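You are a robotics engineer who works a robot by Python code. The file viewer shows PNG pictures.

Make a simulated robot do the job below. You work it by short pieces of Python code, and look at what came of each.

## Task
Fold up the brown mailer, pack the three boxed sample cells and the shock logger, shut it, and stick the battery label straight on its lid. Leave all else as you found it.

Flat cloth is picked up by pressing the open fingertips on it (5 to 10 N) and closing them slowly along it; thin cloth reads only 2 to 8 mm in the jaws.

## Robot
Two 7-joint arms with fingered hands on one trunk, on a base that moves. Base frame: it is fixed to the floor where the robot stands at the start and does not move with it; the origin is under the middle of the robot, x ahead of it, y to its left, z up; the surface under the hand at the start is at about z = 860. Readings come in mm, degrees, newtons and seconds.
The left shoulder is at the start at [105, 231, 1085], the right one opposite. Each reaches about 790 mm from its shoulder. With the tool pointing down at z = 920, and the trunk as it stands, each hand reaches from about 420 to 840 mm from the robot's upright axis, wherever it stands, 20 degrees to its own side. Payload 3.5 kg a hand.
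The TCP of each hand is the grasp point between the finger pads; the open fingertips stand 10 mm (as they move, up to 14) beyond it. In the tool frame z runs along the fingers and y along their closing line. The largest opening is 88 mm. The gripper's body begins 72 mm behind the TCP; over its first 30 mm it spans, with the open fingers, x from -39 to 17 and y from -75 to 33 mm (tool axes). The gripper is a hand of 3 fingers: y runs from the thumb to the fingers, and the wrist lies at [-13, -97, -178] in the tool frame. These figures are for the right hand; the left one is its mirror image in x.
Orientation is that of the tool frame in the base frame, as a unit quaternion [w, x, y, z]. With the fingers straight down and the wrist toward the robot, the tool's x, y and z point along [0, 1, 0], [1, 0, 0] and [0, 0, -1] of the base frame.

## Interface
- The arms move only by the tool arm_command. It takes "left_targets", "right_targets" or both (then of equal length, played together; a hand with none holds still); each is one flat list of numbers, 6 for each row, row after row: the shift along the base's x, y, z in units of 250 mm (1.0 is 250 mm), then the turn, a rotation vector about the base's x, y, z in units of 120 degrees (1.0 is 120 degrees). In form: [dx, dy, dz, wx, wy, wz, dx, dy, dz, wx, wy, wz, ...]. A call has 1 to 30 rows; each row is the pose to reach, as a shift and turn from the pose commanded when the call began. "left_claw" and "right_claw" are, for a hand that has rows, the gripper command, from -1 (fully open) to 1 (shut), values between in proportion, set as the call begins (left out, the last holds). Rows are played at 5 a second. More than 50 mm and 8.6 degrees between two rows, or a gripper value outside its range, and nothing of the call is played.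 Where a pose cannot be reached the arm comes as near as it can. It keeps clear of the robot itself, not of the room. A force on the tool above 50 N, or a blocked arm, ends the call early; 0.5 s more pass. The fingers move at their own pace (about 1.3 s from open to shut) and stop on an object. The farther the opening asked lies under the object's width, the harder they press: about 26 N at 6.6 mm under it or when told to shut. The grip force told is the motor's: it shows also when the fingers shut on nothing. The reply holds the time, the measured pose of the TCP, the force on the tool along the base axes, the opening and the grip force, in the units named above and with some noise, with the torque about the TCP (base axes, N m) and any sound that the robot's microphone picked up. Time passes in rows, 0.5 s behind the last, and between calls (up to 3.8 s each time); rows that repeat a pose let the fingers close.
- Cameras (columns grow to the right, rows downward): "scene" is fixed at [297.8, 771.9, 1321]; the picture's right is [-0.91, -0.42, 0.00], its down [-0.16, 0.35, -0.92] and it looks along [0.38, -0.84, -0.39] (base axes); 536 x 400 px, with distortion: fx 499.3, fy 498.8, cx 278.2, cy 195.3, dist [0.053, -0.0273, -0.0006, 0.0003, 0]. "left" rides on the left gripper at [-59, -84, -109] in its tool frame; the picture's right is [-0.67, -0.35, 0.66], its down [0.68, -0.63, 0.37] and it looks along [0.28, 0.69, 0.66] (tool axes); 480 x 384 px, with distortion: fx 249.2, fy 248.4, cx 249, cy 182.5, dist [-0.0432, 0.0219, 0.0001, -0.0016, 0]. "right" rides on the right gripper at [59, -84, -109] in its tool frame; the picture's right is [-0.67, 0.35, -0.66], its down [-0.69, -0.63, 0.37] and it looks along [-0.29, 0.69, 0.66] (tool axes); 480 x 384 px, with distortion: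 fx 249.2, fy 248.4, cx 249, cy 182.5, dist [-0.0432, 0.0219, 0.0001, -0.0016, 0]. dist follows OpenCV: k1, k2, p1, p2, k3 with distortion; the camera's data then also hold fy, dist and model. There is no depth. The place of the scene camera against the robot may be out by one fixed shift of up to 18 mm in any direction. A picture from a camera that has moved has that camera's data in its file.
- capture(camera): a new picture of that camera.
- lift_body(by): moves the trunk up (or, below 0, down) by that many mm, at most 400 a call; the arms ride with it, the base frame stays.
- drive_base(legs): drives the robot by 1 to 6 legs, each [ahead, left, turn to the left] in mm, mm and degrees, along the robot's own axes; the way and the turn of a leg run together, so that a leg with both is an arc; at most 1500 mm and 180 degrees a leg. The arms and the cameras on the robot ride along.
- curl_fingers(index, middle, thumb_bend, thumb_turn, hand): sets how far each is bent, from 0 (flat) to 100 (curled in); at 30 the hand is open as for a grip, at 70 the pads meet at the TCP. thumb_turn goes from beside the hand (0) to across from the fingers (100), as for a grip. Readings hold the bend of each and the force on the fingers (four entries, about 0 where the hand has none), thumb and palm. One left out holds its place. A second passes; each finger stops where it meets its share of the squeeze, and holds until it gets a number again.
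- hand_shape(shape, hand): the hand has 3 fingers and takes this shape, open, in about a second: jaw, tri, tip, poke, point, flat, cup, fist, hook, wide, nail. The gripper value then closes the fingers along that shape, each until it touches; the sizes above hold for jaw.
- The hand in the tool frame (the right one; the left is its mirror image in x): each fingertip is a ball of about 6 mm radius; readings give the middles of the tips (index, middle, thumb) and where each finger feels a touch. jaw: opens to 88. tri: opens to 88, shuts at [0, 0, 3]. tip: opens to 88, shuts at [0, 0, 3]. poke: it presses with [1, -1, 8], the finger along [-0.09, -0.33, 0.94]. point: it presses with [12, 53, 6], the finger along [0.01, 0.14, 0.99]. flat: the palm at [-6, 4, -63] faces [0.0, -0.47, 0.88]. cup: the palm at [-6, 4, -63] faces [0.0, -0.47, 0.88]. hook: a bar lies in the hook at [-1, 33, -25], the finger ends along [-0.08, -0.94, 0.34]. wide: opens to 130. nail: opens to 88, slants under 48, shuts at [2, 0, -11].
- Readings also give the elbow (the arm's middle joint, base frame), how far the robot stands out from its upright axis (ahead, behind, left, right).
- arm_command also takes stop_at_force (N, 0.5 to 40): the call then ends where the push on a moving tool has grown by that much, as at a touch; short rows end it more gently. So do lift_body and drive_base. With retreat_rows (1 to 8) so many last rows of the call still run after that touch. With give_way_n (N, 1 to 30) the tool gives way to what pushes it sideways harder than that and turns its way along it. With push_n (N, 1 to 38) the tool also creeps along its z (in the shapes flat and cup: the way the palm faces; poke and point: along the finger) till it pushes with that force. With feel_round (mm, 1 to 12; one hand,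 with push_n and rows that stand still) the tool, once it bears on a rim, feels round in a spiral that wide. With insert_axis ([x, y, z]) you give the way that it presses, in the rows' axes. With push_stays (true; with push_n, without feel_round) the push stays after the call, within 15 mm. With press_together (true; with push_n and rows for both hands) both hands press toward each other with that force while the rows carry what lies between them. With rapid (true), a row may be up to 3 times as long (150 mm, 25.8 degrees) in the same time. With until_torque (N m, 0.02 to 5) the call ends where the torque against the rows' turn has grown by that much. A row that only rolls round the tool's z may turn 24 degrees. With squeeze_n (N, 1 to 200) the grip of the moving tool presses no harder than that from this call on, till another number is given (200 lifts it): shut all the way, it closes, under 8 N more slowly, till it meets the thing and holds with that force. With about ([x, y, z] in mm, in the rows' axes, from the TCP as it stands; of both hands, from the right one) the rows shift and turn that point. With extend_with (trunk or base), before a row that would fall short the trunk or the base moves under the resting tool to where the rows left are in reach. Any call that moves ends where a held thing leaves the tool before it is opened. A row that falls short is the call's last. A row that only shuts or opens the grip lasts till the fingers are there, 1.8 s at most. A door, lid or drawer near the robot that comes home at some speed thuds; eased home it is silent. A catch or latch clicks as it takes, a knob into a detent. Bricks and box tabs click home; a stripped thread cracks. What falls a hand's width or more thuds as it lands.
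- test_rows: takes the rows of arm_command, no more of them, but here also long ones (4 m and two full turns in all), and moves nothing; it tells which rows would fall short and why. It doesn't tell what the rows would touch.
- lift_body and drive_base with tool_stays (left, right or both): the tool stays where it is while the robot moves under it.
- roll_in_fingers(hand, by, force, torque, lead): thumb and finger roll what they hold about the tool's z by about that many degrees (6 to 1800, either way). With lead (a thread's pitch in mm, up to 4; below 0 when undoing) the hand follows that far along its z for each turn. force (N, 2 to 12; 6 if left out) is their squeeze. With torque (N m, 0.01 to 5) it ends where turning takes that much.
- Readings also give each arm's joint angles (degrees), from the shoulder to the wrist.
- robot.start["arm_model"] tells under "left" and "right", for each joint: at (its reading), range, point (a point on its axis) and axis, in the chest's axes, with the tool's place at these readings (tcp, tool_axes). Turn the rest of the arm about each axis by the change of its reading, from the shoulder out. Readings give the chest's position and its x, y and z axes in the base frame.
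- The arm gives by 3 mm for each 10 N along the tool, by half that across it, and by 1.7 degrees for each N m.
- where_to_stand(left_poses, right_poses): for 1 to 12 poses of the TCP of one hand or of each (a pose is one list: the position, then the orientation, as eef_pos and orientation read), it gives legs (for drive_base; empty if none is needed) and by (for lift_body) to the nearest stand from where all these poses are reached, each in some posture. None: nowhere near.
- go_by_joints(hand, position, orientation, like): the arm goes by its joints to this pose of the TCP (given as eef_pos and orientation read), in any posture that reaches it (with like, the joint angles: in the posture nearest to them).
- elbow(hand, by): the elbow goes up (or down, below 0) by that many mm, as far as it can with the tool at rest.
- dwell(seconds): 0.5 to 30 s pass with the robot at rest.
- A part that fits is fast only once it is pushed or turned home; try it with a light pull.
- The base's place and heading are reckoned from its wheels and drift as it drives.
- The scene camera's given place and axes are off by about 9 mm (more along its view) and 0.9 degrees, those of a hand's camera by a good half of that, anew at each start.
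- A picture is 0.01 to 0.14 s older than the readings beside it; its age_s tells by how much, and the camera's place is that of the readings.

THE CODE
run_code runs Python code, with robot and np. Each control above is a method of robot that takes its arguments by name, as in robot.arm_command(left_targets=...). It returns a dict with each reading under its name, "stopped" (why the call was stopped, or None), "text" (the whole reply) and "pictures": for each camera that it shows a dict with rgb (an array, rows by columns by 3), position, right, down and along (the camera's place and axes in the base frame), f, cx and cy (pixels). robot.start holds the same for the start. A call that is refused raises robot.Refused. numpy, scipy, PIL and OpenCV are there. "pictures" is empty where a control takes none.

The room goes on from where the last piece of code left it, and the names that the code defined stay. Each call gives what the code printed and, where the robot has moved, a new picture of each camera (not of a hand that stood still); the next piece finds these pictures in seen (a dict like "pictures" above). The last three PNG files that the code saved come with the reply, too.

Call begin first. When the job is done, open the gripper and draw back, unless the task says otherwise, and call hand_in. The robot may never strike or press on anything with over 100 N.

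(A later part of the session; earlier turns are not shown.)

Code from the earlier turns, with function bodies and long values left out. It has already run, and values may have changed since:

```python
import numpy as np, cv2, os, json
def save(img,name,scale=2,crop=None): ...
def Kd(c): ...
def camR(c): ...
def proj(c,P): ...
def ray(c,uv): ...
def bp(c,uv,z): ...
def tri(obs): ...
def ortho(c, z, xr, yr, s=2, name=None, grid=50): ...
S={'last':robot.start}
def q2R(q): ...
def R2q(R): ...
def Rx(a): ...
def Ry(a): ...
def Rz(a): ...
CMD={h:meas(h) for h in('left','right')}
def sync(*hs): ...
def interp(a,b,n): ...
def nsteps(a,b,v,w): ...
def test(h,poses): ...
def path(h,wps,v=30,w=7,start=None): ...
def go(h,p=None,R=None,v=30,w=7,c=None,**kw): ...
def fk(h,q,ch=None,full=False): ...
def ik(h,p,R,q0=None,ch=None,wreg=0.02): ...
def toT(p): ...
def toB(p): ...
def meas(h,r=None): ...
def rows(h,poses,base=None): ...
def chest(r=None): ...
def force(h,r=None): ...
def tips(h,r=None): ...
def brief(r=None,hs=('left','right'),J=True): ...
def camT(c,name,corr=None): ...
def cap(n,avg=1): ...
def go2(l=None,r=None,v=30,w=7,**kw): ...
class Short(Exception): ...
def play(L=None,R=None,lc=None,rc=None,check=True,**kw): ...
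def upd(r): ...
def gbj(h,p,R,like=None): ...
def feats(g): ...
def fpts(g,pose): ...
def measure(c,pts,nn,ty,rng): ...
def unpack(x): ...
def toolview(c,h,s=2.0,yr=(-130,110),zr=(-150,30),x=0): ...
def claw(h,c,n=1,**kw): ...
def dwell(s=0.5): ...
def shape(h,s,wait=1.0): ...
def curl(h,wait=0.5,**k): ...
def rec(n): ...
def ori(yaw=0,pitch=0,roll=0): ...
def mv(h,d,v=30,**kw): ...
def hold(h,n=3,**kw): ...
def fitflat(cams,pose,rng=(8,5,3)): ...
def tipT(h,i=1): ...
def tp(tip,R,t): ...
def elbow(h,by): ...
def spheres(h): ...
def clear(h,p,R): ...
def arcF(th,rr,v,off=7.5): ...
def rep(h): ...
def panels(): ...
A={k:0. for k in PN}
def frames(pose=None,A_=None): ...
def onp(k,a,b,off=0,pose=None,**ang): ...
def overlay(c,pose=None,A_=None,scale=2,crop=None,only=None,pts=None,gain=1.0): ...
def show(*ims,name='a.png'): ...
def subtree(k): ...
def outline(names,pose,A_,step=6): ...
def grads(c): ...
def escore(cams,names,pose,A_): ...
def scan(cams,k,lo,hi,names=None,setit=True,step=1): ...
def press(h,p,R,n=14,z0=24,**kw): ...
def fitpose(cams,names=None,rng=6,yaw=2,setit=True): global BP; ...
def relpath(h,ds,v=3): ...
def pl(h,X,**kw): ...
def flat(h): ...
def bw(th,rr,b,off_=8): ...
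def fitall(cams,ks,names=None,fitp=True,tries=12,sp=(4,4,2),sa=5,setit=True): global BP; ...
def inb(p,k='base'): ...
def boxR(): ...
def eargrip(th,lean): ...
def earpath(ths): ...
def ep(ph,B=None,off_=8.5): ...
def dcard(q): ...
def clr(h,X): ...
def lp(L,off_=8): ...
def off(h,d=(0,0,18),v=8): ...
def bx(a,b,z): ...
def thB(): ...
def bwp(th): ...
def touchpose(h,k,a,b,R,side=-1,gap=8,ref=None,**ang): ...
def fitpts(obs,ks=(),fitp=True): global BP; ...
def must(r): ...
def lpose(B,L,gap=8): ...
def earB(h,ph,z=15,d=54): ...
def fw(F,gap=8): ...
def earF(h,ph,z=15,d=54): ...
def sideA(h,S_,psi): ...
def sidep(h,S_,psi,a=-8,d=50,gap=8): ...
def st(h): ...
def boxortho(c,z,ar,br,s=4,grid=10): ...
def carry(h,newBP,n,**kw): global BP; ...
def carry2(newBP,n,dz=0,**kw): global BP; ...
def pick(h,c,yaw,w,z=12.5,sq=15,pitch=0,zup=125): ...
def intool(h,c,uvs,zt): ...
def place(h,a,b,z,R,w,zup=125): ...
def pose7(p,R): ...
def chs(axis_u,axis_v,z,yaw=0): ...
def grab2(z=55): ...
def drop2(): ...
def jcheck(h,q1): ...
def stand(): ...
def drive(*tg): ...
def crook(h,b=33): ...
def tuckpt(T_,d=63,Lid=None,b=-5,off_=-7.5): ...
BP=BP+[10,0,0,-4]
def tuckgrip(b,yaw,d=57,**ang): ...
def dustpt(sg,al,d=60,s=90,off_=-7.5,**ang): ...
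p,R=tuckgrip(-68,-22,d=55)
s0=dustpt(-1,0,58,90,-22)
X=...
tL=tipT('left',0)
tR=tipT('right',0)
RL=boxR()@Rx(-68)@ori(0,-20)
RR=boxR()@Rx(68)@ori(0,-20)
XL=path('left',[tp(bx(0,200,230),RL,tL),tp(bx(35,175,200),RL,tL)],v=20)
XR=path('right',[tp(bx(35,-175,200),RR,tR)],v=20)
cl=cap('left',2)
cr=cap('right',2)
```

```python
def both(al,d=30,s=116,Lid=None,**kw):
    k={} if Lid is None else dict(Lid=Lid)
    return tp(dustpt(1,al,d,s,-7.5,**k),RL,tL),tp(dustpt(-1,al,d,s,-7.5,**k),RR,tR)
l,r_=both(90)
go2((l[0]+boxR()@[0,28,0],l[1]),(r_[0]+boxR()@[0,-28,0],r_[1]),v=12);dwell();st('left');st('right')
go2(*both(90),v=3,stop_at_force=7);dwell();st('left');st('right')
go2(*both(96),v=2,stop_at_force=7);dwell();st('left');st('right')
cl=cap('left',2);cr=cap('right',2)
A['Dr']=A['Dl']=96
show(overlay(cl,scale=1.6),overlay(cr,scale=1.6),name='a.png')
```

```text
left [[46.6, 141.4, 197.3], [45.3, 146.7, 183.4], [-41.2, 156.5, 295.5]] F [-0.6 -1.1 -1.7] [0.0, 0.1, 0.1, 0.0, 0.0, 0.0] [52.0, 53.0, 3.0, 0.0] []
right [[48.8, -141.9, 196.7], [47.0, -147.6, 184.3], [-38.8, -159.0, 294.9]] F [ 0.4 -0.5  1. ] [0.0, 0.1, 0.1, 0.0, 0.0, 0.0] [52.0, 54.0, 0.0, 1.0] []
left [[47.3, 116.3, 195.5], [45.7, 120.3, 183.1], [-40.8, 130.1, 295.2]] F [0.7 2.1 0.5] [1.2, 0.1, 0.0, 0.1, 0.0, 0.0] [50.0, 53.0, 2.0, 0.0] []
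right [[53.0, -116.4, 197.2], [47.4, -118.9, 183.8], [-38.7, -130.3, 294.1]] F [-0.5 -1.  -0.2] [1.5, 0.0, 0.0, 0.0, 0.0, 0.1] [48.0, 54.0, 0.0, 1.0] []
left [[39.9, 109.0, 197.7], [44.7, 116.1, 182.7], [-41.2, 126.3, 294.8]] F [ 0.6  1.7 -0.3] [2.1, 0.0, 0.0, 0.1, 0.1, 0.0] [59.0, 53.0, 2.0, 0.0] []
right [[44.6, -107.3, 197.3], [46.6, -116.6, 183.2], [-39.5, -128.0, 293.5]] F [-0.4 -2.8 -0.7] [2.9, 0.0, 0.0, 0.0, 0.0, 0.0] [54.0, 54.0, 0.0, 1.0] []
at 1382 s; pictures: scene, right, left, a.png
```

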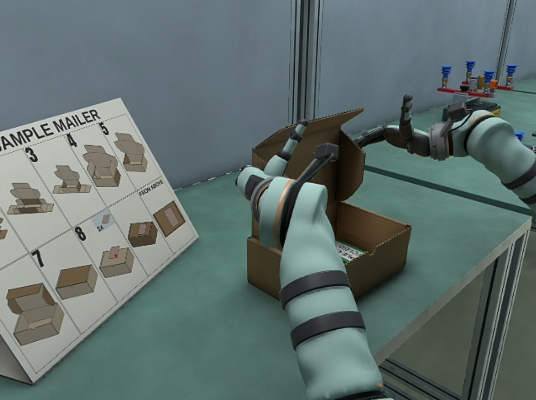

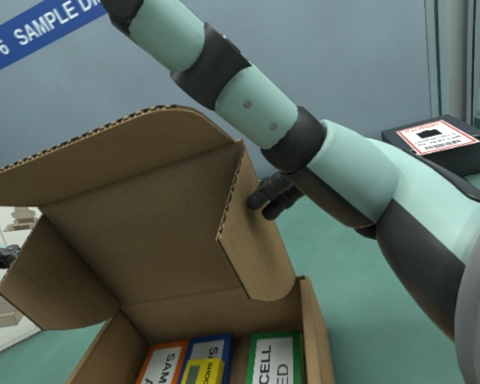

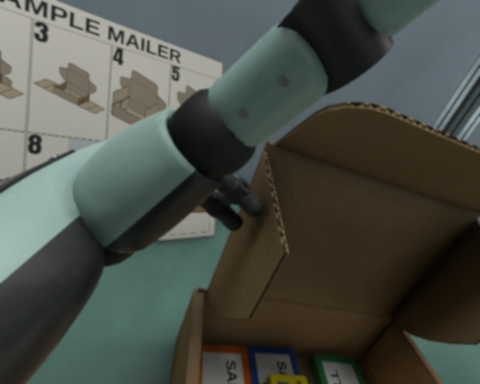

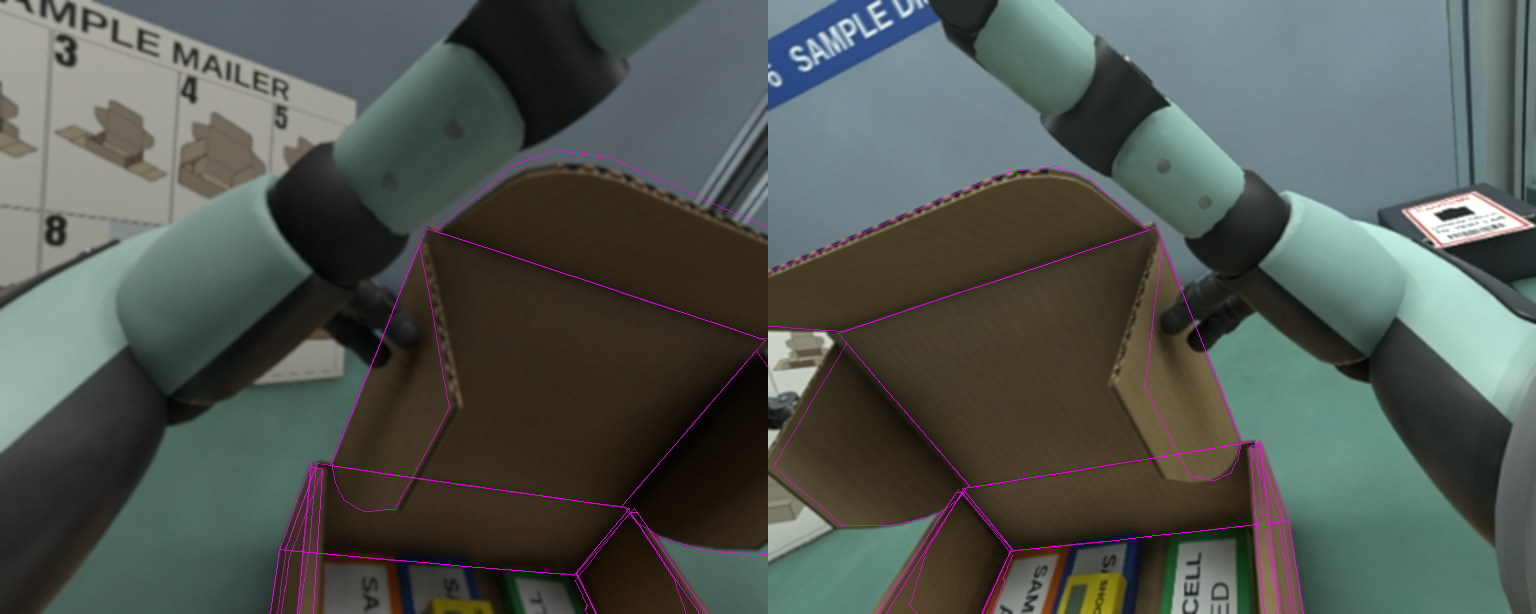

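```python
def swing(dth,n,**kw):
    H=onp('B',157,0);ax=boxR()@np.array([0,-1.,0]);X={}
    for h,t in(('left',tL),('right',tR)):
        p,R=CMD[h];tip=p+R@t
        X[h]=[tp(H+cv2.Rodrigues(ax*np.radians(d))[0]@(tip-H),R,t) for d in np.linspace(0,dth,n+1)[1:]]
    return play(L=X['left'],R=X['right'],**kw)
r=swing(32,12,stop_at_force=6);st('left');st('right')
cl=cap('left',2);cr=cap('right',2)
A['Dr']=103;A['Dl']=99;A['Lid']+=28
print(fitall([cl,cr],['Lid','T','Dl','Dr'],['Lid','T','Dl','Dr','B','Sl','Sr','Pl','Pr'],sp=(2,2,1),sa=3))
show(overlay(cl,scale=1.6),overlay(cr,scale=1.6),name='a.png')
```

```text
left [[-5.3, 114.1, 166.9], [-12.1, 115.6, 149.7], [-99.5, 126.5, 261.1]] F [1.  0.6 0.4] [0.0, 0.1, 0.0, 0.1, 0.0, 0.0] [45.0, 53.0, 2.0, 0.0] []
right [[-12.6, -105.1, 164.0], [-12.5, -114.7, 148.8], [-98.3, -126.1, 259.4]] F [ 0.7  0.4 -0.2] [0.1, 0.0, 0.0, 0.0, 0.0, 0.0] [53.0, 53.0, 0.0, 1.0] []
(array([ 36.9, 115.2,   2.5,  -3.3]), {'Lid': 8.9, 'T': 56.7, 'Dl': 103.7, 'Dr': 101.1}, np.float64(0.59))
at 1388 s; pictures: scene, right, left, a.png
```

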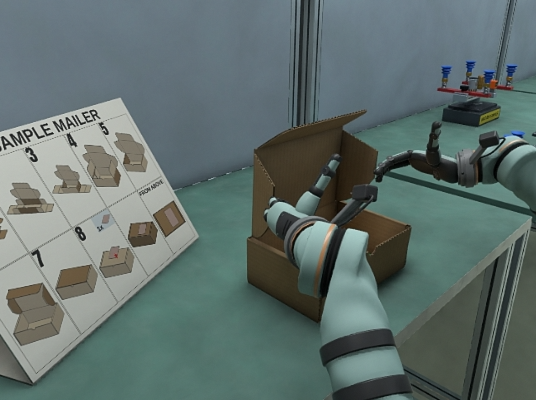

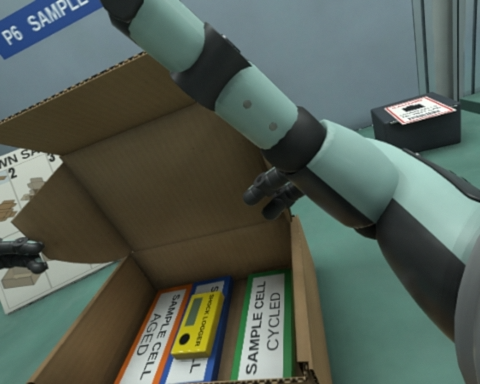

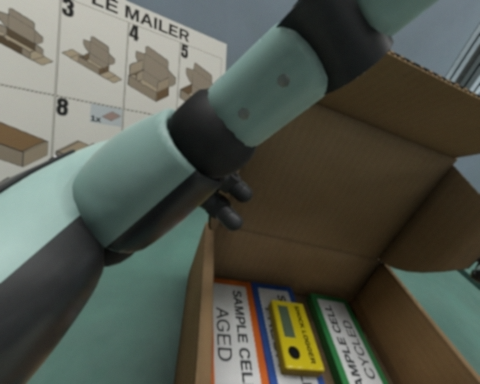

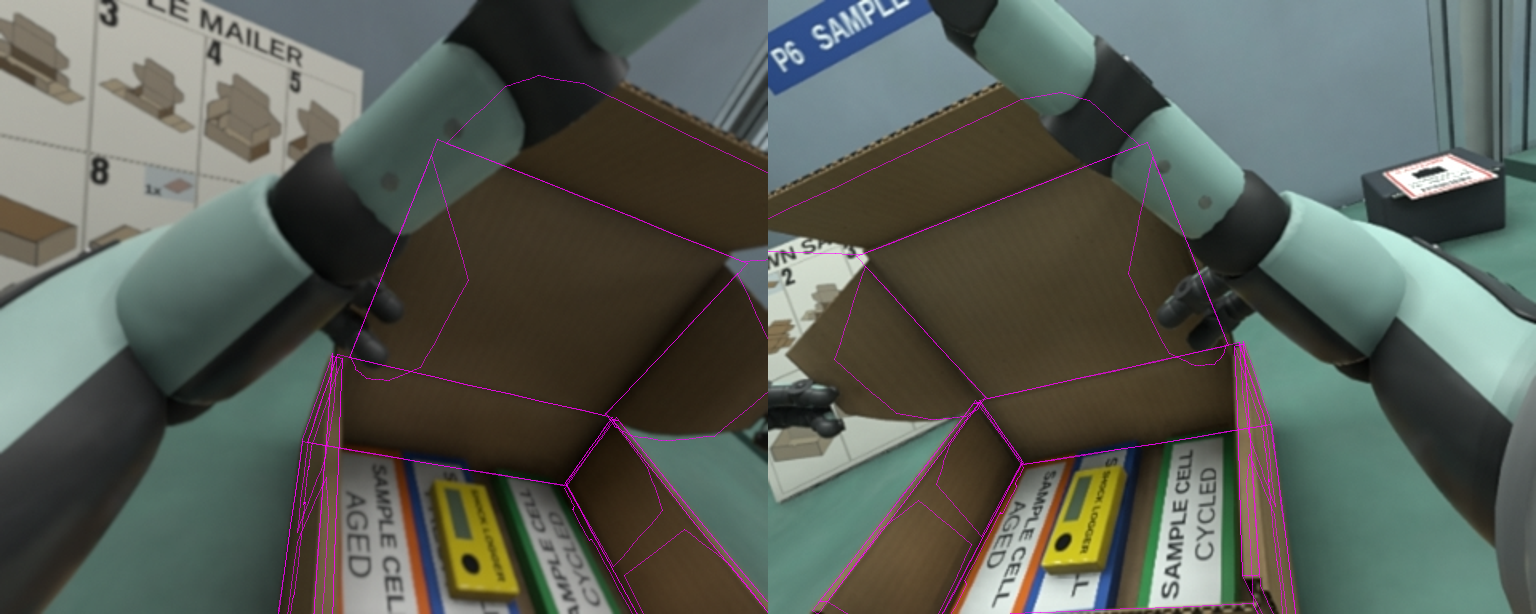

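```python
go2((CMD['left'][0]+[-30,70,40],CMD['left'][1]),(CMD['right'][0]+[-30,-70,40],CMD['right'][1]),v=15)
shape('left','jaw',0.5);shape('right','jaw');sync()
play(L=[CMD['left']]*7,R=[CMD['right']]*7,lc=-0.1,rc=-0.1,check=False)
print(S['last']['left_fingertips'],S['last']['right_fingertips'])
p,hd=stand();drive((p[0]+45,p[1],hd))
cl=cap('left',2);cr=cap('right',2)
A.update(Lid=6,T=51,Dl=68,Dr=68)
print(fitall([cl,cr],['Lid','T','Dl','Dr'],['Lid','T','Dl','Dr','B','Sl','Sr','Pl','Pr'],sp=(3,2,1),sa=3))
show(overlay(cl,scale=1.6),overlay(cr,scale=1.6),name='a.png')
```

```text
[[-5.0, 29.9, 2.7], [9.7, 29.8, 3.6], [0.1, -31.4, 1.4]] [[4.8, 30.0, 3.5], [-9.0, 29.6, 3.9], [-0.2, -30.7, 2.7]]
None (array([-537.99417652,  114.19087541]), 0.09999999999999787)
(array([ 37.1, 115.9,   2.5,  -2.2]), {'Lid': 5.4, 'T': 50.1, 'Dl': 58.7, 'Dr': 76.1}, np.float64(0.7))
at 1397 s; pictures: scene, right, left, a.png
```

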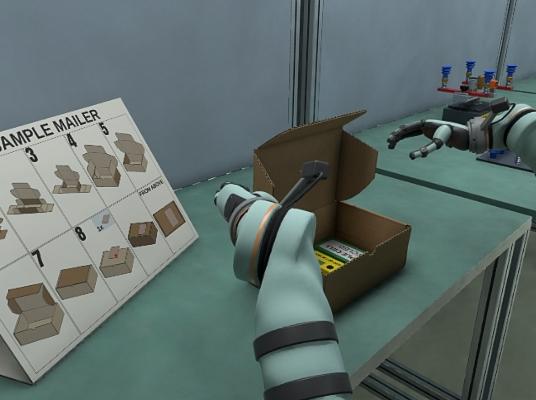

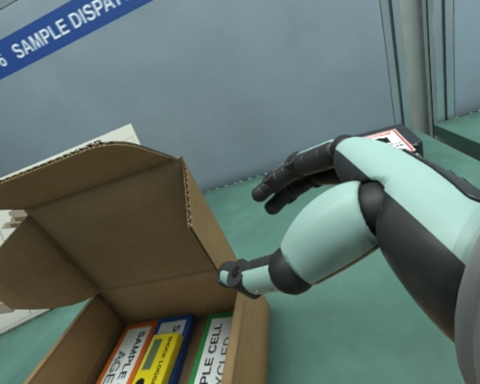

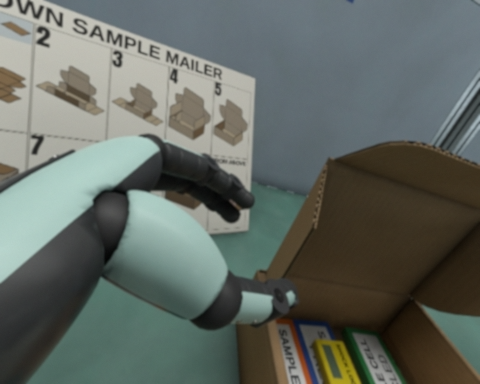

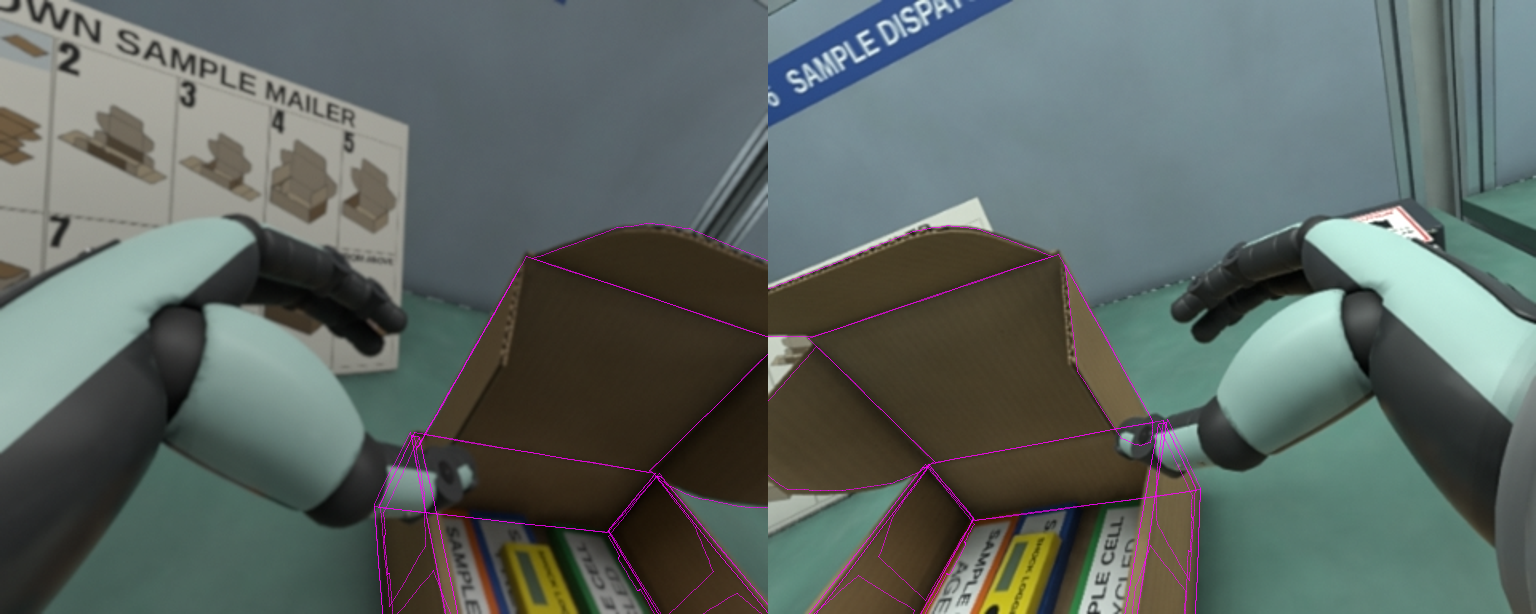

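```python
A['Dl']=70
def straddle(sg,Lid=None,s=108,out=0,back=0,rho=50,dth=45,bth=110.0):
    h='left' if sg>0 else 'right'
    Rk,t=frames(None,{**A,'Lid':A['Lid'] if Lid is None else Lid})['Lid']
    es,eb,ed=Rk[:,0],sg*Rk[:,1],Rk[:,2]
    Pt=Rk@np.array([157+s,0,0.])+t+eb*(bth+out)+ed*(dth-back)
    a=np.radians(15);y=-np.cos(a)*ed-np.sin(a)*eb;inw=-np.cos(a)*eb+np.sin(a)*ed
    z=-np.cos(np.radians(rho))*es+np.sin(np.radians(rho))*inw
    R=np.c_[np.cross(y,z),y,z]
    return tp(Pt,R,TH[h])
TH={h:tipT(h,2) for h in('left','right')}
for sg,h in((1,'left'),(-1,'right')):
    p,R=straddle(sg);print(h,[inb(p+R@tipT(h,i)).round(1).tolist() for i in range(3)])
    X=path(h,[straddle(sg,out=70,back=4)],v=20)+[straddle(sg)]+[straddle(sg,Lid=l) for l in np.arange(10,58,6)]
    print(clr(h,X),robot.test_rows(**{h+'_targets':rows(h,X)})['text'])
go2(straddle(1,out=70,back=4),straddle(-1,out=70,back=4),v=15,w=6)
go2(straddle(1,out=38,back=4),straddle(-1,out=38,back=4),v=10,w=6);dwell();st('left');st('right');brief()
cl=cap('left',2);cr=cap('right',2)
show(overlay(cl,scale=1.6),overlay(cr,scale=1.6),name='a.png')
```

```text
left [[83.9, 90.0, 192.3], [86.9, 98.5, 180.6], [26.1, 110.0, 185.2]]
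('table', [139, 145, 122, 117, 108, 151, 170, 193, 188], 'card', 175) every row is in reach
left fingertips at the last pose, as now bent (base frame): [[551.0, 136.0, 1022.0], [563.0, 141.0, 1017.0], [526.0, 167.0, 975.0]]
right [[83.4, -90.6, 192.5], [86.0, -99.0, 181.8], [26.1, -110.0, 185.2]]
('table', [140, 146, 123, 117, 108, 151, 170, 193, 188], 'card', 338) every row is in reach
right fingertips at the last pose, as now bent (base frame): [[484.0, -32.0, 1022.0], [490.0, -43.0, 1017.0], [445.0, -38.0, 975.0]]
left [[86.9, 129.4, 193.8], [89.8, 137.9, 182.1], [29.1, 149.2, 186.7]] F [0.1 0.7 0.6] [0.1, 0.0, 0.1, 0.0, 0.0, 0.1] [48.0, 48.0, 50.0, 100.0] []
right [[86.6, -128.2, 194.1], [89.1, -136.5, 183.4], [29.3, -147.6, 186.8]] F [ 0.  -0.6  0.3] [0.1, 0.0, 0.1, 0.1, 0.1, 0.0] [48.0, 48.0, 50.0, 100.0] []
t 1402.0 stopped: None
  left [102.1 255.7 190.8] F [0.1 0.7 0.6] open 47.8 ff [0.1, 0.0, 0.1, 0.0, 0.0, 0.1] J [64, 41, -16, 72, 112, -81, 43]
  right [ 90.8 -27.8 191.8] F [ 0.  -0.6  0.3] open 47.4 ff [0.1, 0.0, 0.1, 0.1, 0.1, 0.0] J [60, 43, -16, 80, 106, -78, 51]
at 1402 s; pictures: scene, right, left, a.png
```

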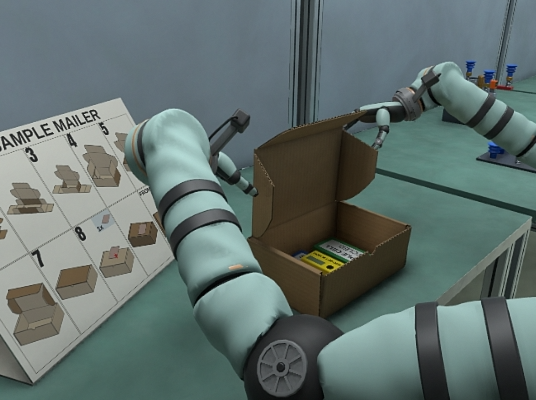

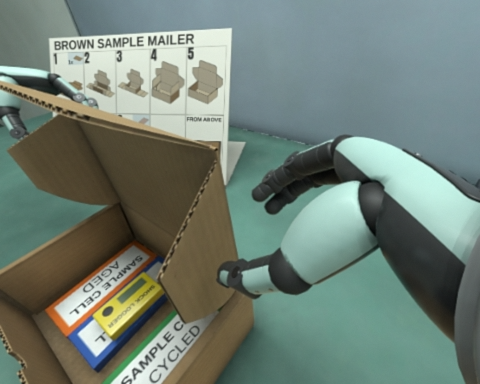

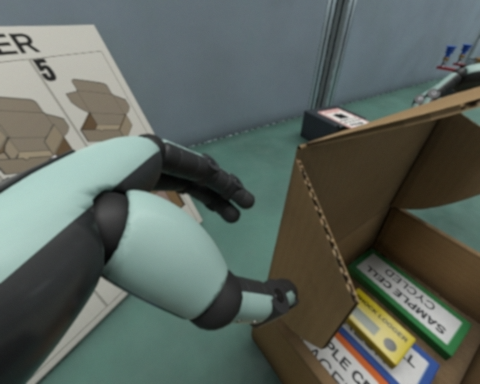

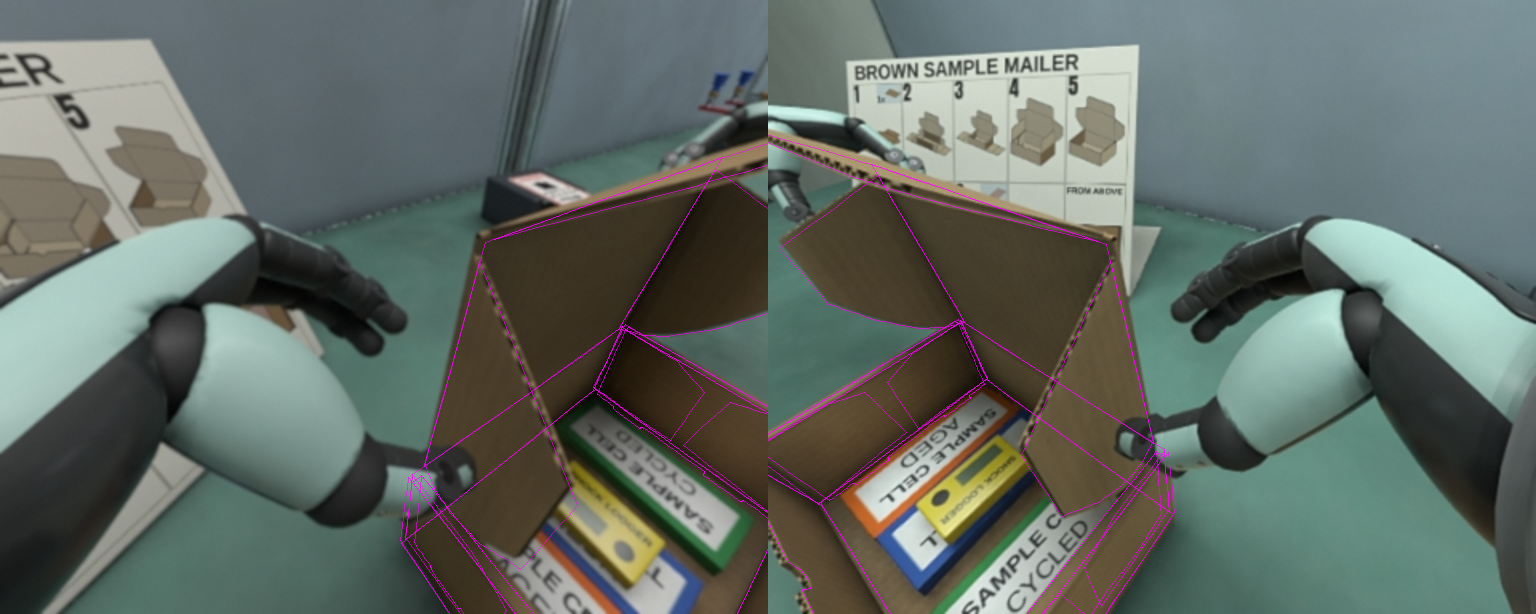

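```python
r=go2(straddle(1,out=0,back=2),straddle(-1,out=0,back=2),v=4,stop_at_force=6);dwell();st('left');st('right')
cl0=cap('left',2);cr0=cap('right',2)
A.update(Dl=96,Dr=96);im0=np.hstack([overlay(cl0,scale=1.6),overlay(cr0,scale=1.6)])
show(im0,name='a.png')
```

```text
left [[86.0, 91.5, 192.8], [89.0, 99.9, 181.1], [29.0, 111.1, 185.2]] F [0.9 1.2 0. ] [0.0, 0.1, 0.0, 0.0, 1.2, 0.1] [48.0, 48.0, 50.0, 100.0] []
right [[85.0, -89.9, 192.7], [87.5, -98.2, 182.0], [27.2, -108.6, 184.9]] F [-1.4 -1.1  0.7] [0.0, 0.0, 0.0, 0.1, 1.0, 0.0] [48.0, 48.0, 47.0, 100.0] []
at 1405 s; pictures: scene, right, left, a.png
```

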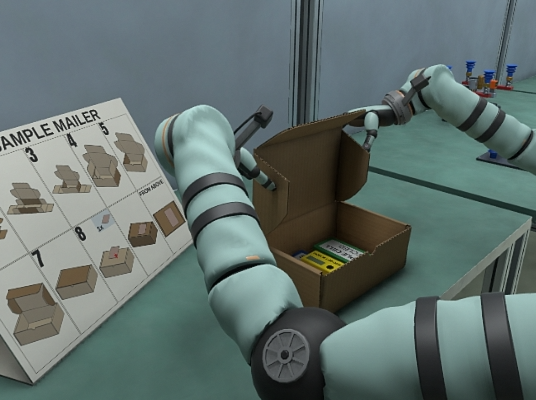

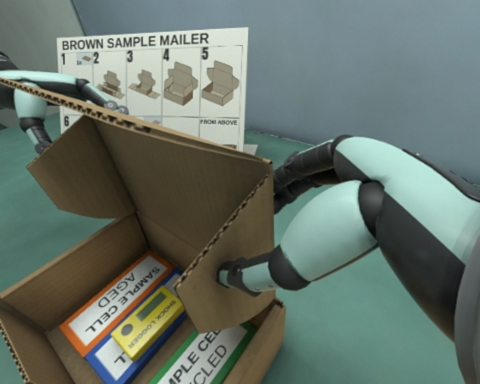

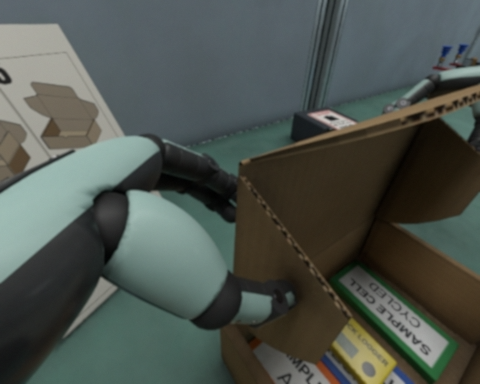

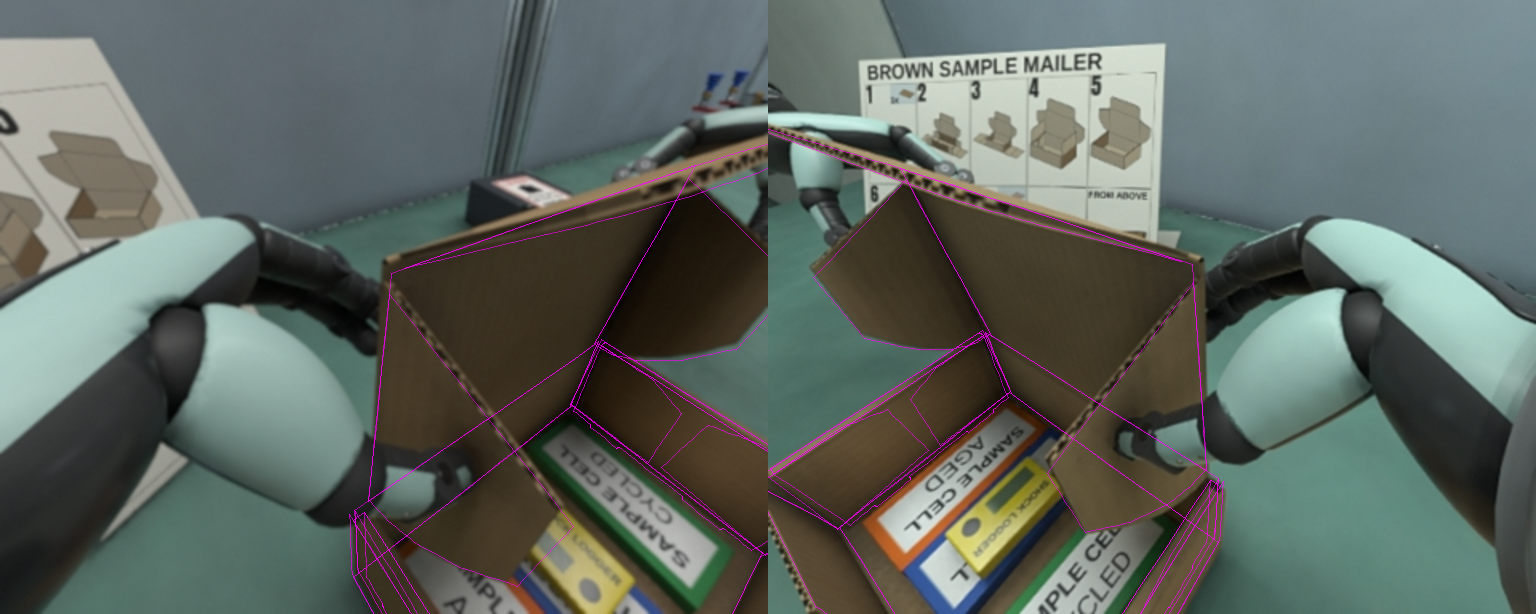

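```python
L0=A['Lid']
def sw(ls,**kw):
    return play(L=[straddle(1,Lid=l,out=-1.5) for l in ls],R=[straddle(-1,Lid=l,out=0) for l in ls],**kw)
r=sw(np.arange(L0,L0+31,2.),stop_at_force=5);st('left');st('right')
cl=cap('left',2);cr=cap('right',2)
A['Lid']=L0+27
print(fitall([cl,cr],['Lid','T'],['Lid','T','Dl','Dr','Pl','Pr','F'],sp=(3,2,1),sa=3))
show(overlay(cl,scale=1.6),overlay(cr,scale=1.6),name='a.png')
```

```text
left [[27.3, 90.8, 180.4], [35.7, 99.3, 171.8], [-18.4, 109.3, 144.9]] F [0.3 0.6 0.6] [0.0, 0.0, 0.0, 0.1, 0.9, 0.0] [48.0, 48.0, 48.0, 100.0] []
right [[20.8, -91.5, 178.8], [26.5, -101.9, 170.6], [-18.0, -109.1, 147.9]] F [ 2. -1.  2.] [1.7, 0.2, 0.0, 0.0, 1.3, 0.1] [52.0, 54.0, 53.0, 100.0] []
(array([ 32. , 114.8,   2.5,  -3.2]), {'Lid': 31.6, 'T': 50.5}, np.float64(0.7))
at 1409 s; pictures: scene, right, left, a.png
```

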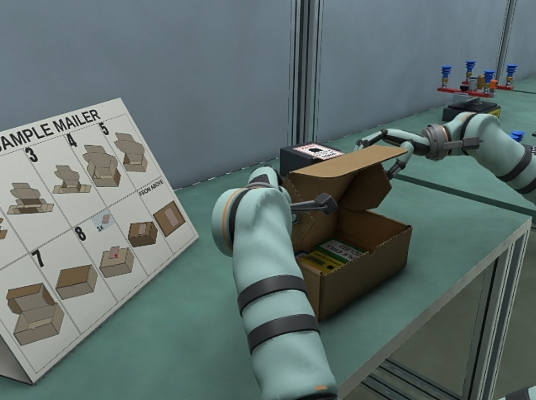

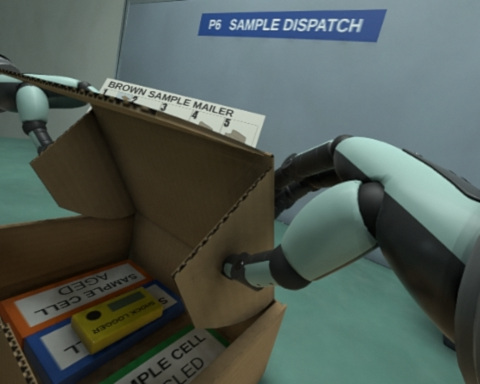

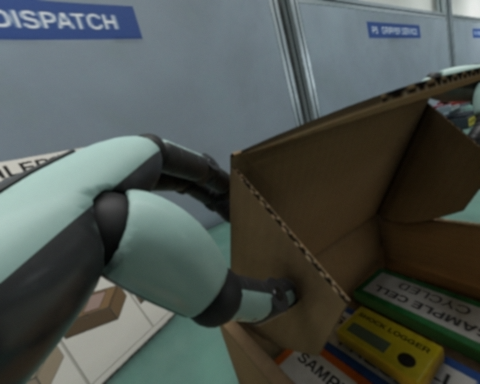

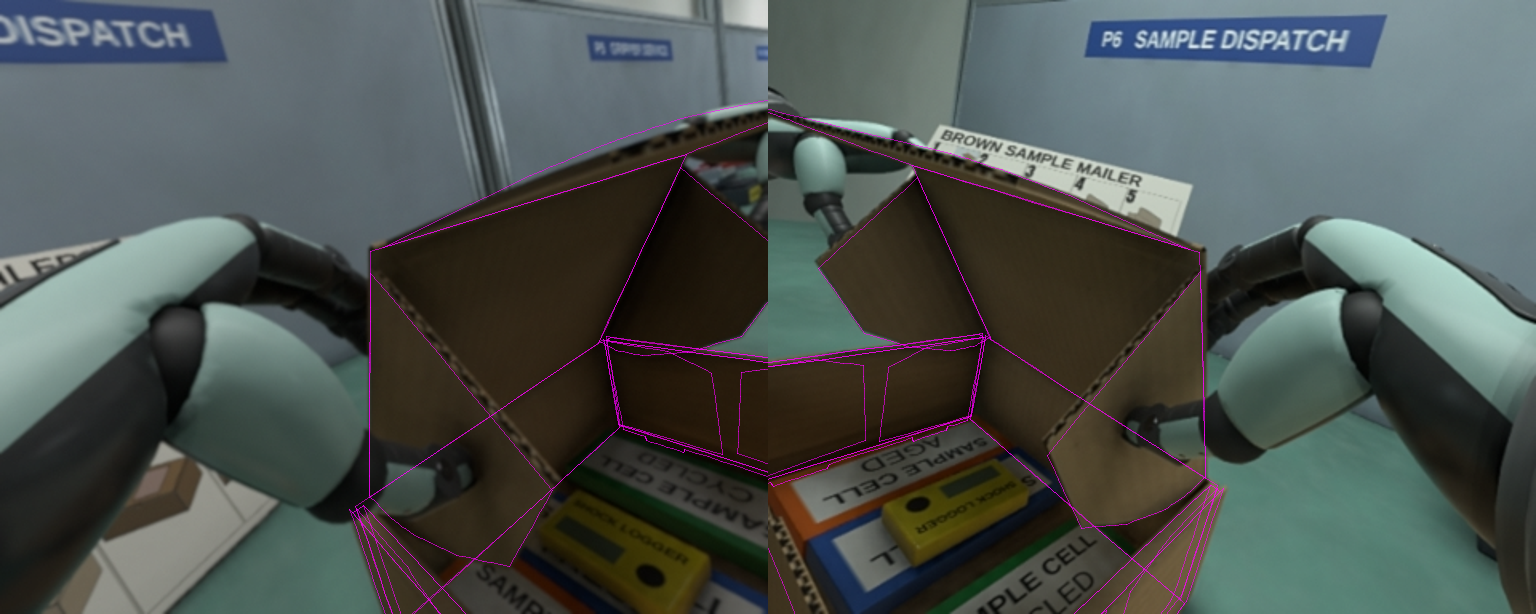

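```python
ls=np.arange(A['Lid']+4,58.5,2.)
r=play(L=[straddle(1,Lid=l,out=0,s=112) for l in ls],R=[straddle(-1,Lid=l,out=2,s=112) for l in ls],stop_at_force=5);st('left');st('right')
cl=cap('left',2);cr=cap('right',2)
A['Lid']=54
print(fitall([cl,cr],['Lid','T'],['Lid','T','Dl','Dr','Pl','Pr','F'],sp=(3,2,1),sa=3))
show(overlay(cl,scale=1.6,gain=1.4),overlay(cr,scale=1.6,gain=1.4),name='a.png')
```

```text
left [[-9.8, 90.1, 156.3], [1.3, 98.6, 151.5], [-38.6, 110.3, 106.7]] F [-0.5  1.1  0.1] [0.2, 0.1, 0.0, 0.0, 1.0, 0.1] [48.0, 48.0, 48.0, 100.0] []
right [[-15.3, -92.2, 152.7], [-7.0, -102.7, 147.3], [-39.5, -109.8, 109.3]] F [ 0.4 -2.   3.1] [2.0, 0.3, 0.0, 0.0, 1.2, 0.1] [51.0, 54.0, 53.0, 100.0] []
(array([ 24.5, 112.8,   2.5,  -5.1]), {'Lid': 52.6, 'T': 53.3}, np.float64(0.69))
at 1412 s; pictures: scene, right, left, a.png
```

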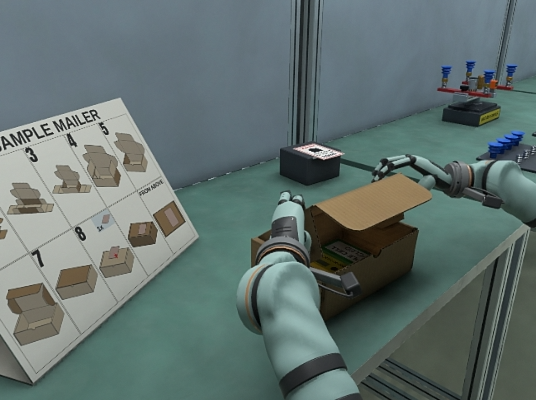

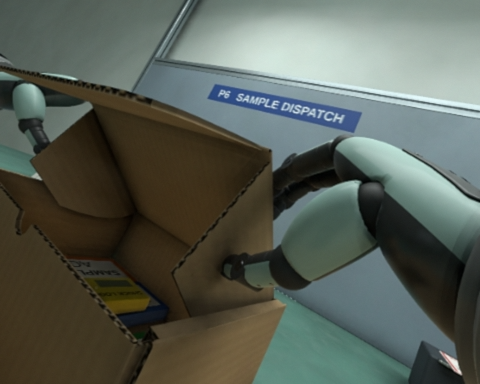

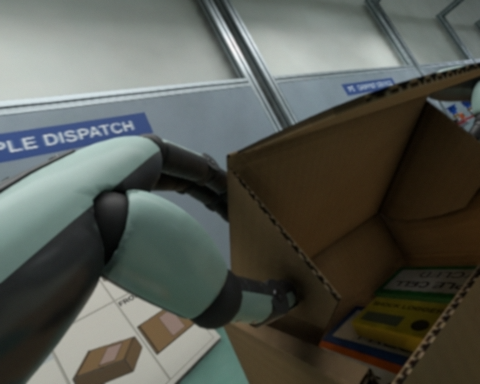

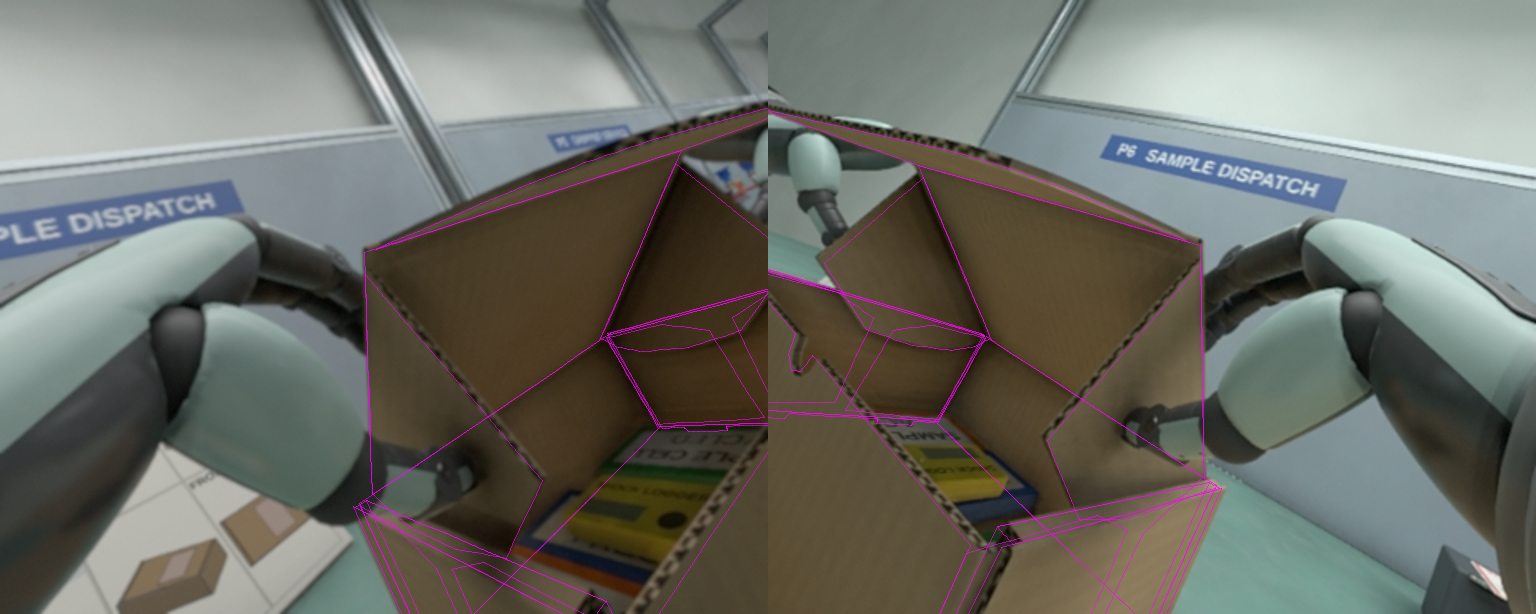

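```python
off('left',boxR()@np.array([0,45,12]),10)
go('left',bx(-10,170,215),boxR()@ori(-70,-5),v=20,c=1,squeeze_n=20);claw('left',1,5)
tLc=np.array([0,0,3.]);RLc=boxR()@ori(-70,-8)
def lidpt(Lid,s=112,b=15,gap=0): return onp('Lid',157+s,b,-(9.5+gap),Lid=Lid)
print(inb(lidpt(A['Lid'])))
go('left',*tp(lidpt(A['Lid'],gap=30),RLc,tLc),v=20);dwell()
r=go('left',*tp(lidpt(A['Lid'],gap=-2),RLc,tLc),v=5,stop_at_force=3);dwell();st('left');st('right')
cl=cap('left',2);cr=cap('right',2)
print(fitall([cl,cr],['Lid','T'],['Lid','T','Dl','Dr','Pl','Pr','Sl','Sr'],sp=(3,2,1),sa=2))
show(overlay(cl,scale=1.6,gain=1.2),overlay(cr,scale=1.6,gain=1.4),name='a.png')
```

```text
[ -2.87807034  15.         158.17976279]
left [[-7.8, 14.9, 156.9], [7.6, 15.9, 156.5], [-0.7, 14.4, 159.2]] F [-0.4 -0.9  0.6] [0.1, 0.0, 0.0, 0.0, 0.1, 0.0] [72.0, 71.0, 71.0, 100.0] []
right [[-4.7, -89.9, 152.2], [3.9, -100.1, 146.8], [-28.5, -107.8, 108.6]] F [ 0.5 -1.   1.8] [1.3, 0.1, 0.0, 0.0, 1.0, 0.1] [52.0, 54.0, 52.0, 100.0] []
(array([ 24.4, 112. ,   2.5,  -5.9]), {'Lid': 52.6, 'T': 52.0}, np.float64(0.51))
at 1422 s; pictures: scene, left, a.png
```

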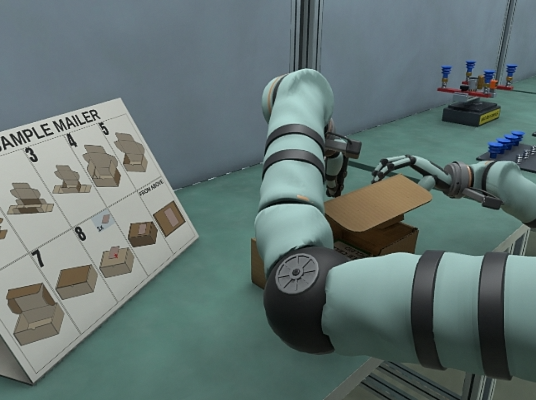

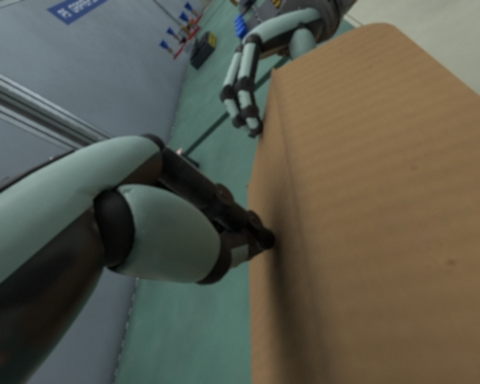

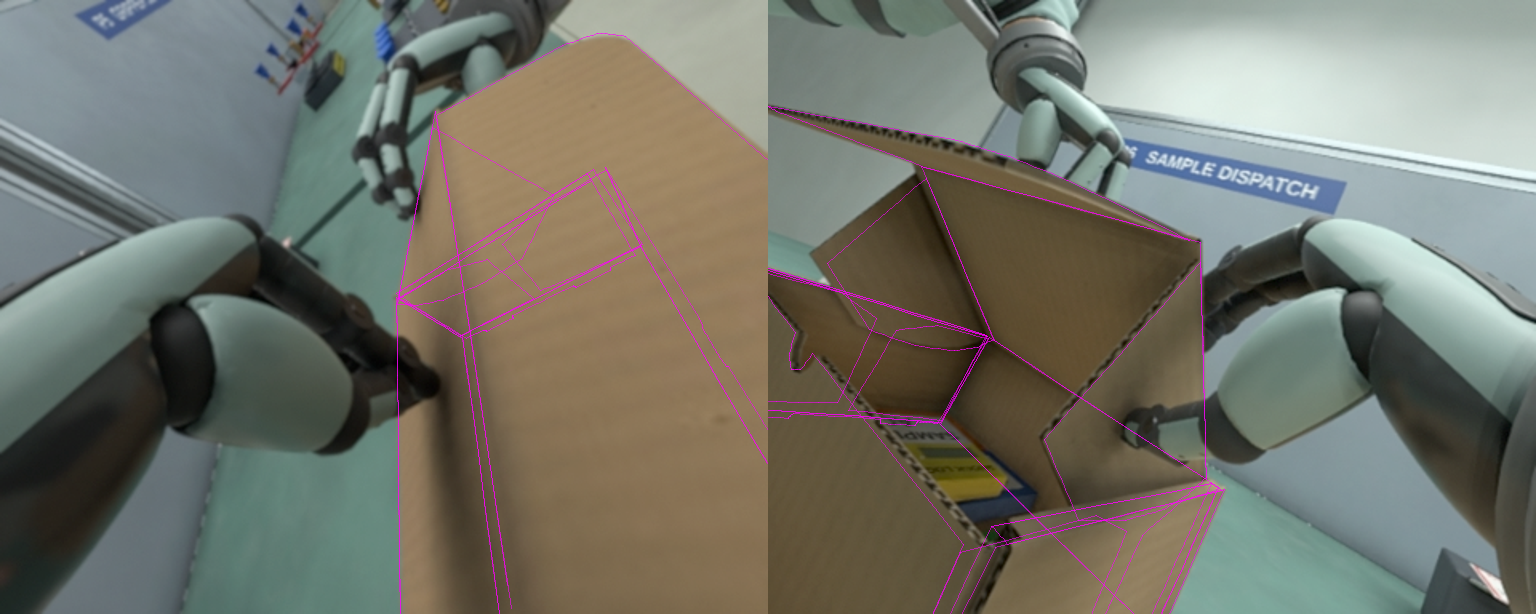

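```python
off('right',boxR()@np.array([0,-45,14]),8)
go('right',bx(-150,-170,200),boxR()@ori(20,-30),v=20);st('left')
flat('right');sync('right');tR=tipT('right',1)
go('left',*tp(lidpt(56),RLc,tLc),v=3);dwell();st('left')
cl=cap('left',2);cr=cap('right',2)
A.update(Dl=88,Dr=88,Lid=55)
print(fitall([cl,cr],['Lid','T','F'],['Lid','T','F','Pr','Sr'],sp=(3,2,1),sa=2))
show(overlay(cl,scale=1.6,gain=1.2),overlay(cr,scale=1.6,gain=1.4),name='a.png')
```

```text
right hand would fall short: row 5, 6, 7, 8 (row 5: joint 4 at its end (1 is at the shoulder); short by 8.0 mm and 2.0 degrees; the last pose is in reach with the trunk moved by -150.0 mm; with extend_with the robot looks for a place from which the rows are in reach)
right fingertips at the last pose, as now bent (base frame): [[326.0, -36.0, 1070.0], [324.0, -50.0, 1071.0], [272.0, -36.0, 1041.0]]
Traceback (most recent call last):
  File "code160", line 2, in <module>
    go('right',bx(-150,-170,200),boxR()@ori(20,-30),v=20);st('left')
    ~~^^^^^^^^^^^^^^^^^^^^^^^^^^^^^^^^^^^^^^^^^^^^^^^^^^^
  File "code4", line 35, in go
    return play(L=X,lc=c,**kw) if h=='left' else play(R=X,rc=c,**kw)
                                                 ~~~~^^^^^^^^^^^^^^^
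  File "code11", line 14, in play
    print(t);raise Short('test')
             ^^^^^^^^^^^^^^^^^^^
Short: test
at 1425 s; pictures: scene, right
```

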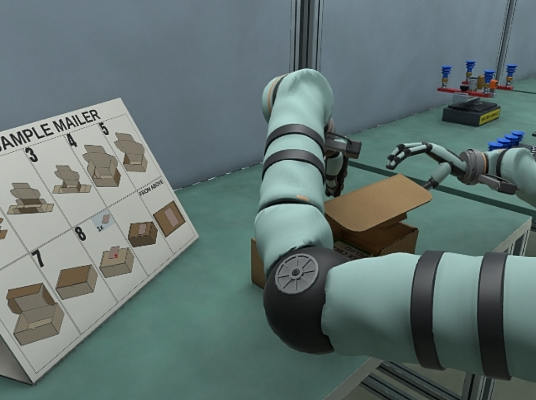

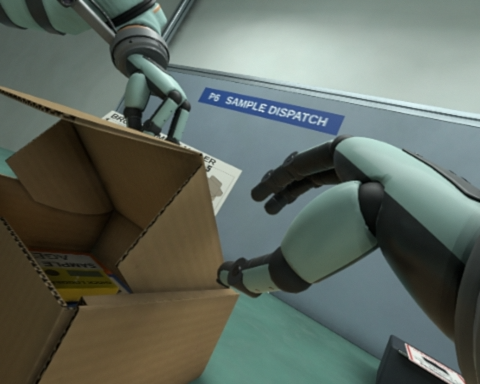

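```python
r=upd(robot.drive_base(legs=[[-70,0,0]],tool_stays='left'));dwell();sync();print(r['stopped'],stand());st('left');brief()
X=path('right',[(bx(-140,-170,200),boxR()@ori(20,-30))],v=20);pl('right',X)
flat('right');sync('right');tR=tipT('right',1);st('left')
cl=cap('left',2);cr=cap('right',2)
A.update(Dl=88,Dr=88,Lid=53)
print(fitall([cl,cr],['Lid','T','F'],['Lid','T','F','Pr','Sr'],sp=(3,2,1),sa=2))
show(overlay(cl,scale=1.6,gain=1.2),overlay(cr,scale=1.6,gain=1.4),name='a.png')
```

```text
None (array([-607.67456877,  115.80733341]), -0.20000000000000284)
left [[-5.5, 19.1, 158.3], [11.0, 18.8, 156.9], [4.9, 15.9, 159.4]] F [-0.3  0.3  0.3] [0.1, 0.0, 0.1, 0.1, 0.0, 0.0] [73.0, 71.0, 73.0, 100.0] []
t 1427.5 stopped: None
  left [ 26.3 128.9 160.4] F [-0.3  0.3  0.3] open 0.0 ff [0.1, 0.0, 0.1, 0.1, 0.0, 0.0] J [82, 26, -33, 57, 112, -90, -12]
  right [-71.1 -32.1 147. ] F [-0.6 -0.6  0.1] open 46.9 ff [0.0, 0.0, 0.1, 0.0, 0.1, 0.1] J [22, 37, -5, 115, 90, -34, -7]
[[9.8, 81.1, -20.6], [-9.0, 89.9, -16.2], [89.9, -38.3, -76.0]] [0.0, 0.0, 0.0, 2.0]
left [[-5.4, 19.3, 158.4], [11.2, 19.0, 157.0], [5.0, 16.1, 159.5]] F [-0.2  0.   0.5] [0.0, 0.1, 0.1, 0.0, 0.0, 0.1] [73.0, 71.0, 73.0, 100.0] []
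(array([ 24.5, 113.4,   2.5,  -5.1]), {'Lid': 52.0, 'T': 53.3, 'F': 87.2}, np.float64(0.63))
at 1434 s; pictures: scene, right, a.png
```

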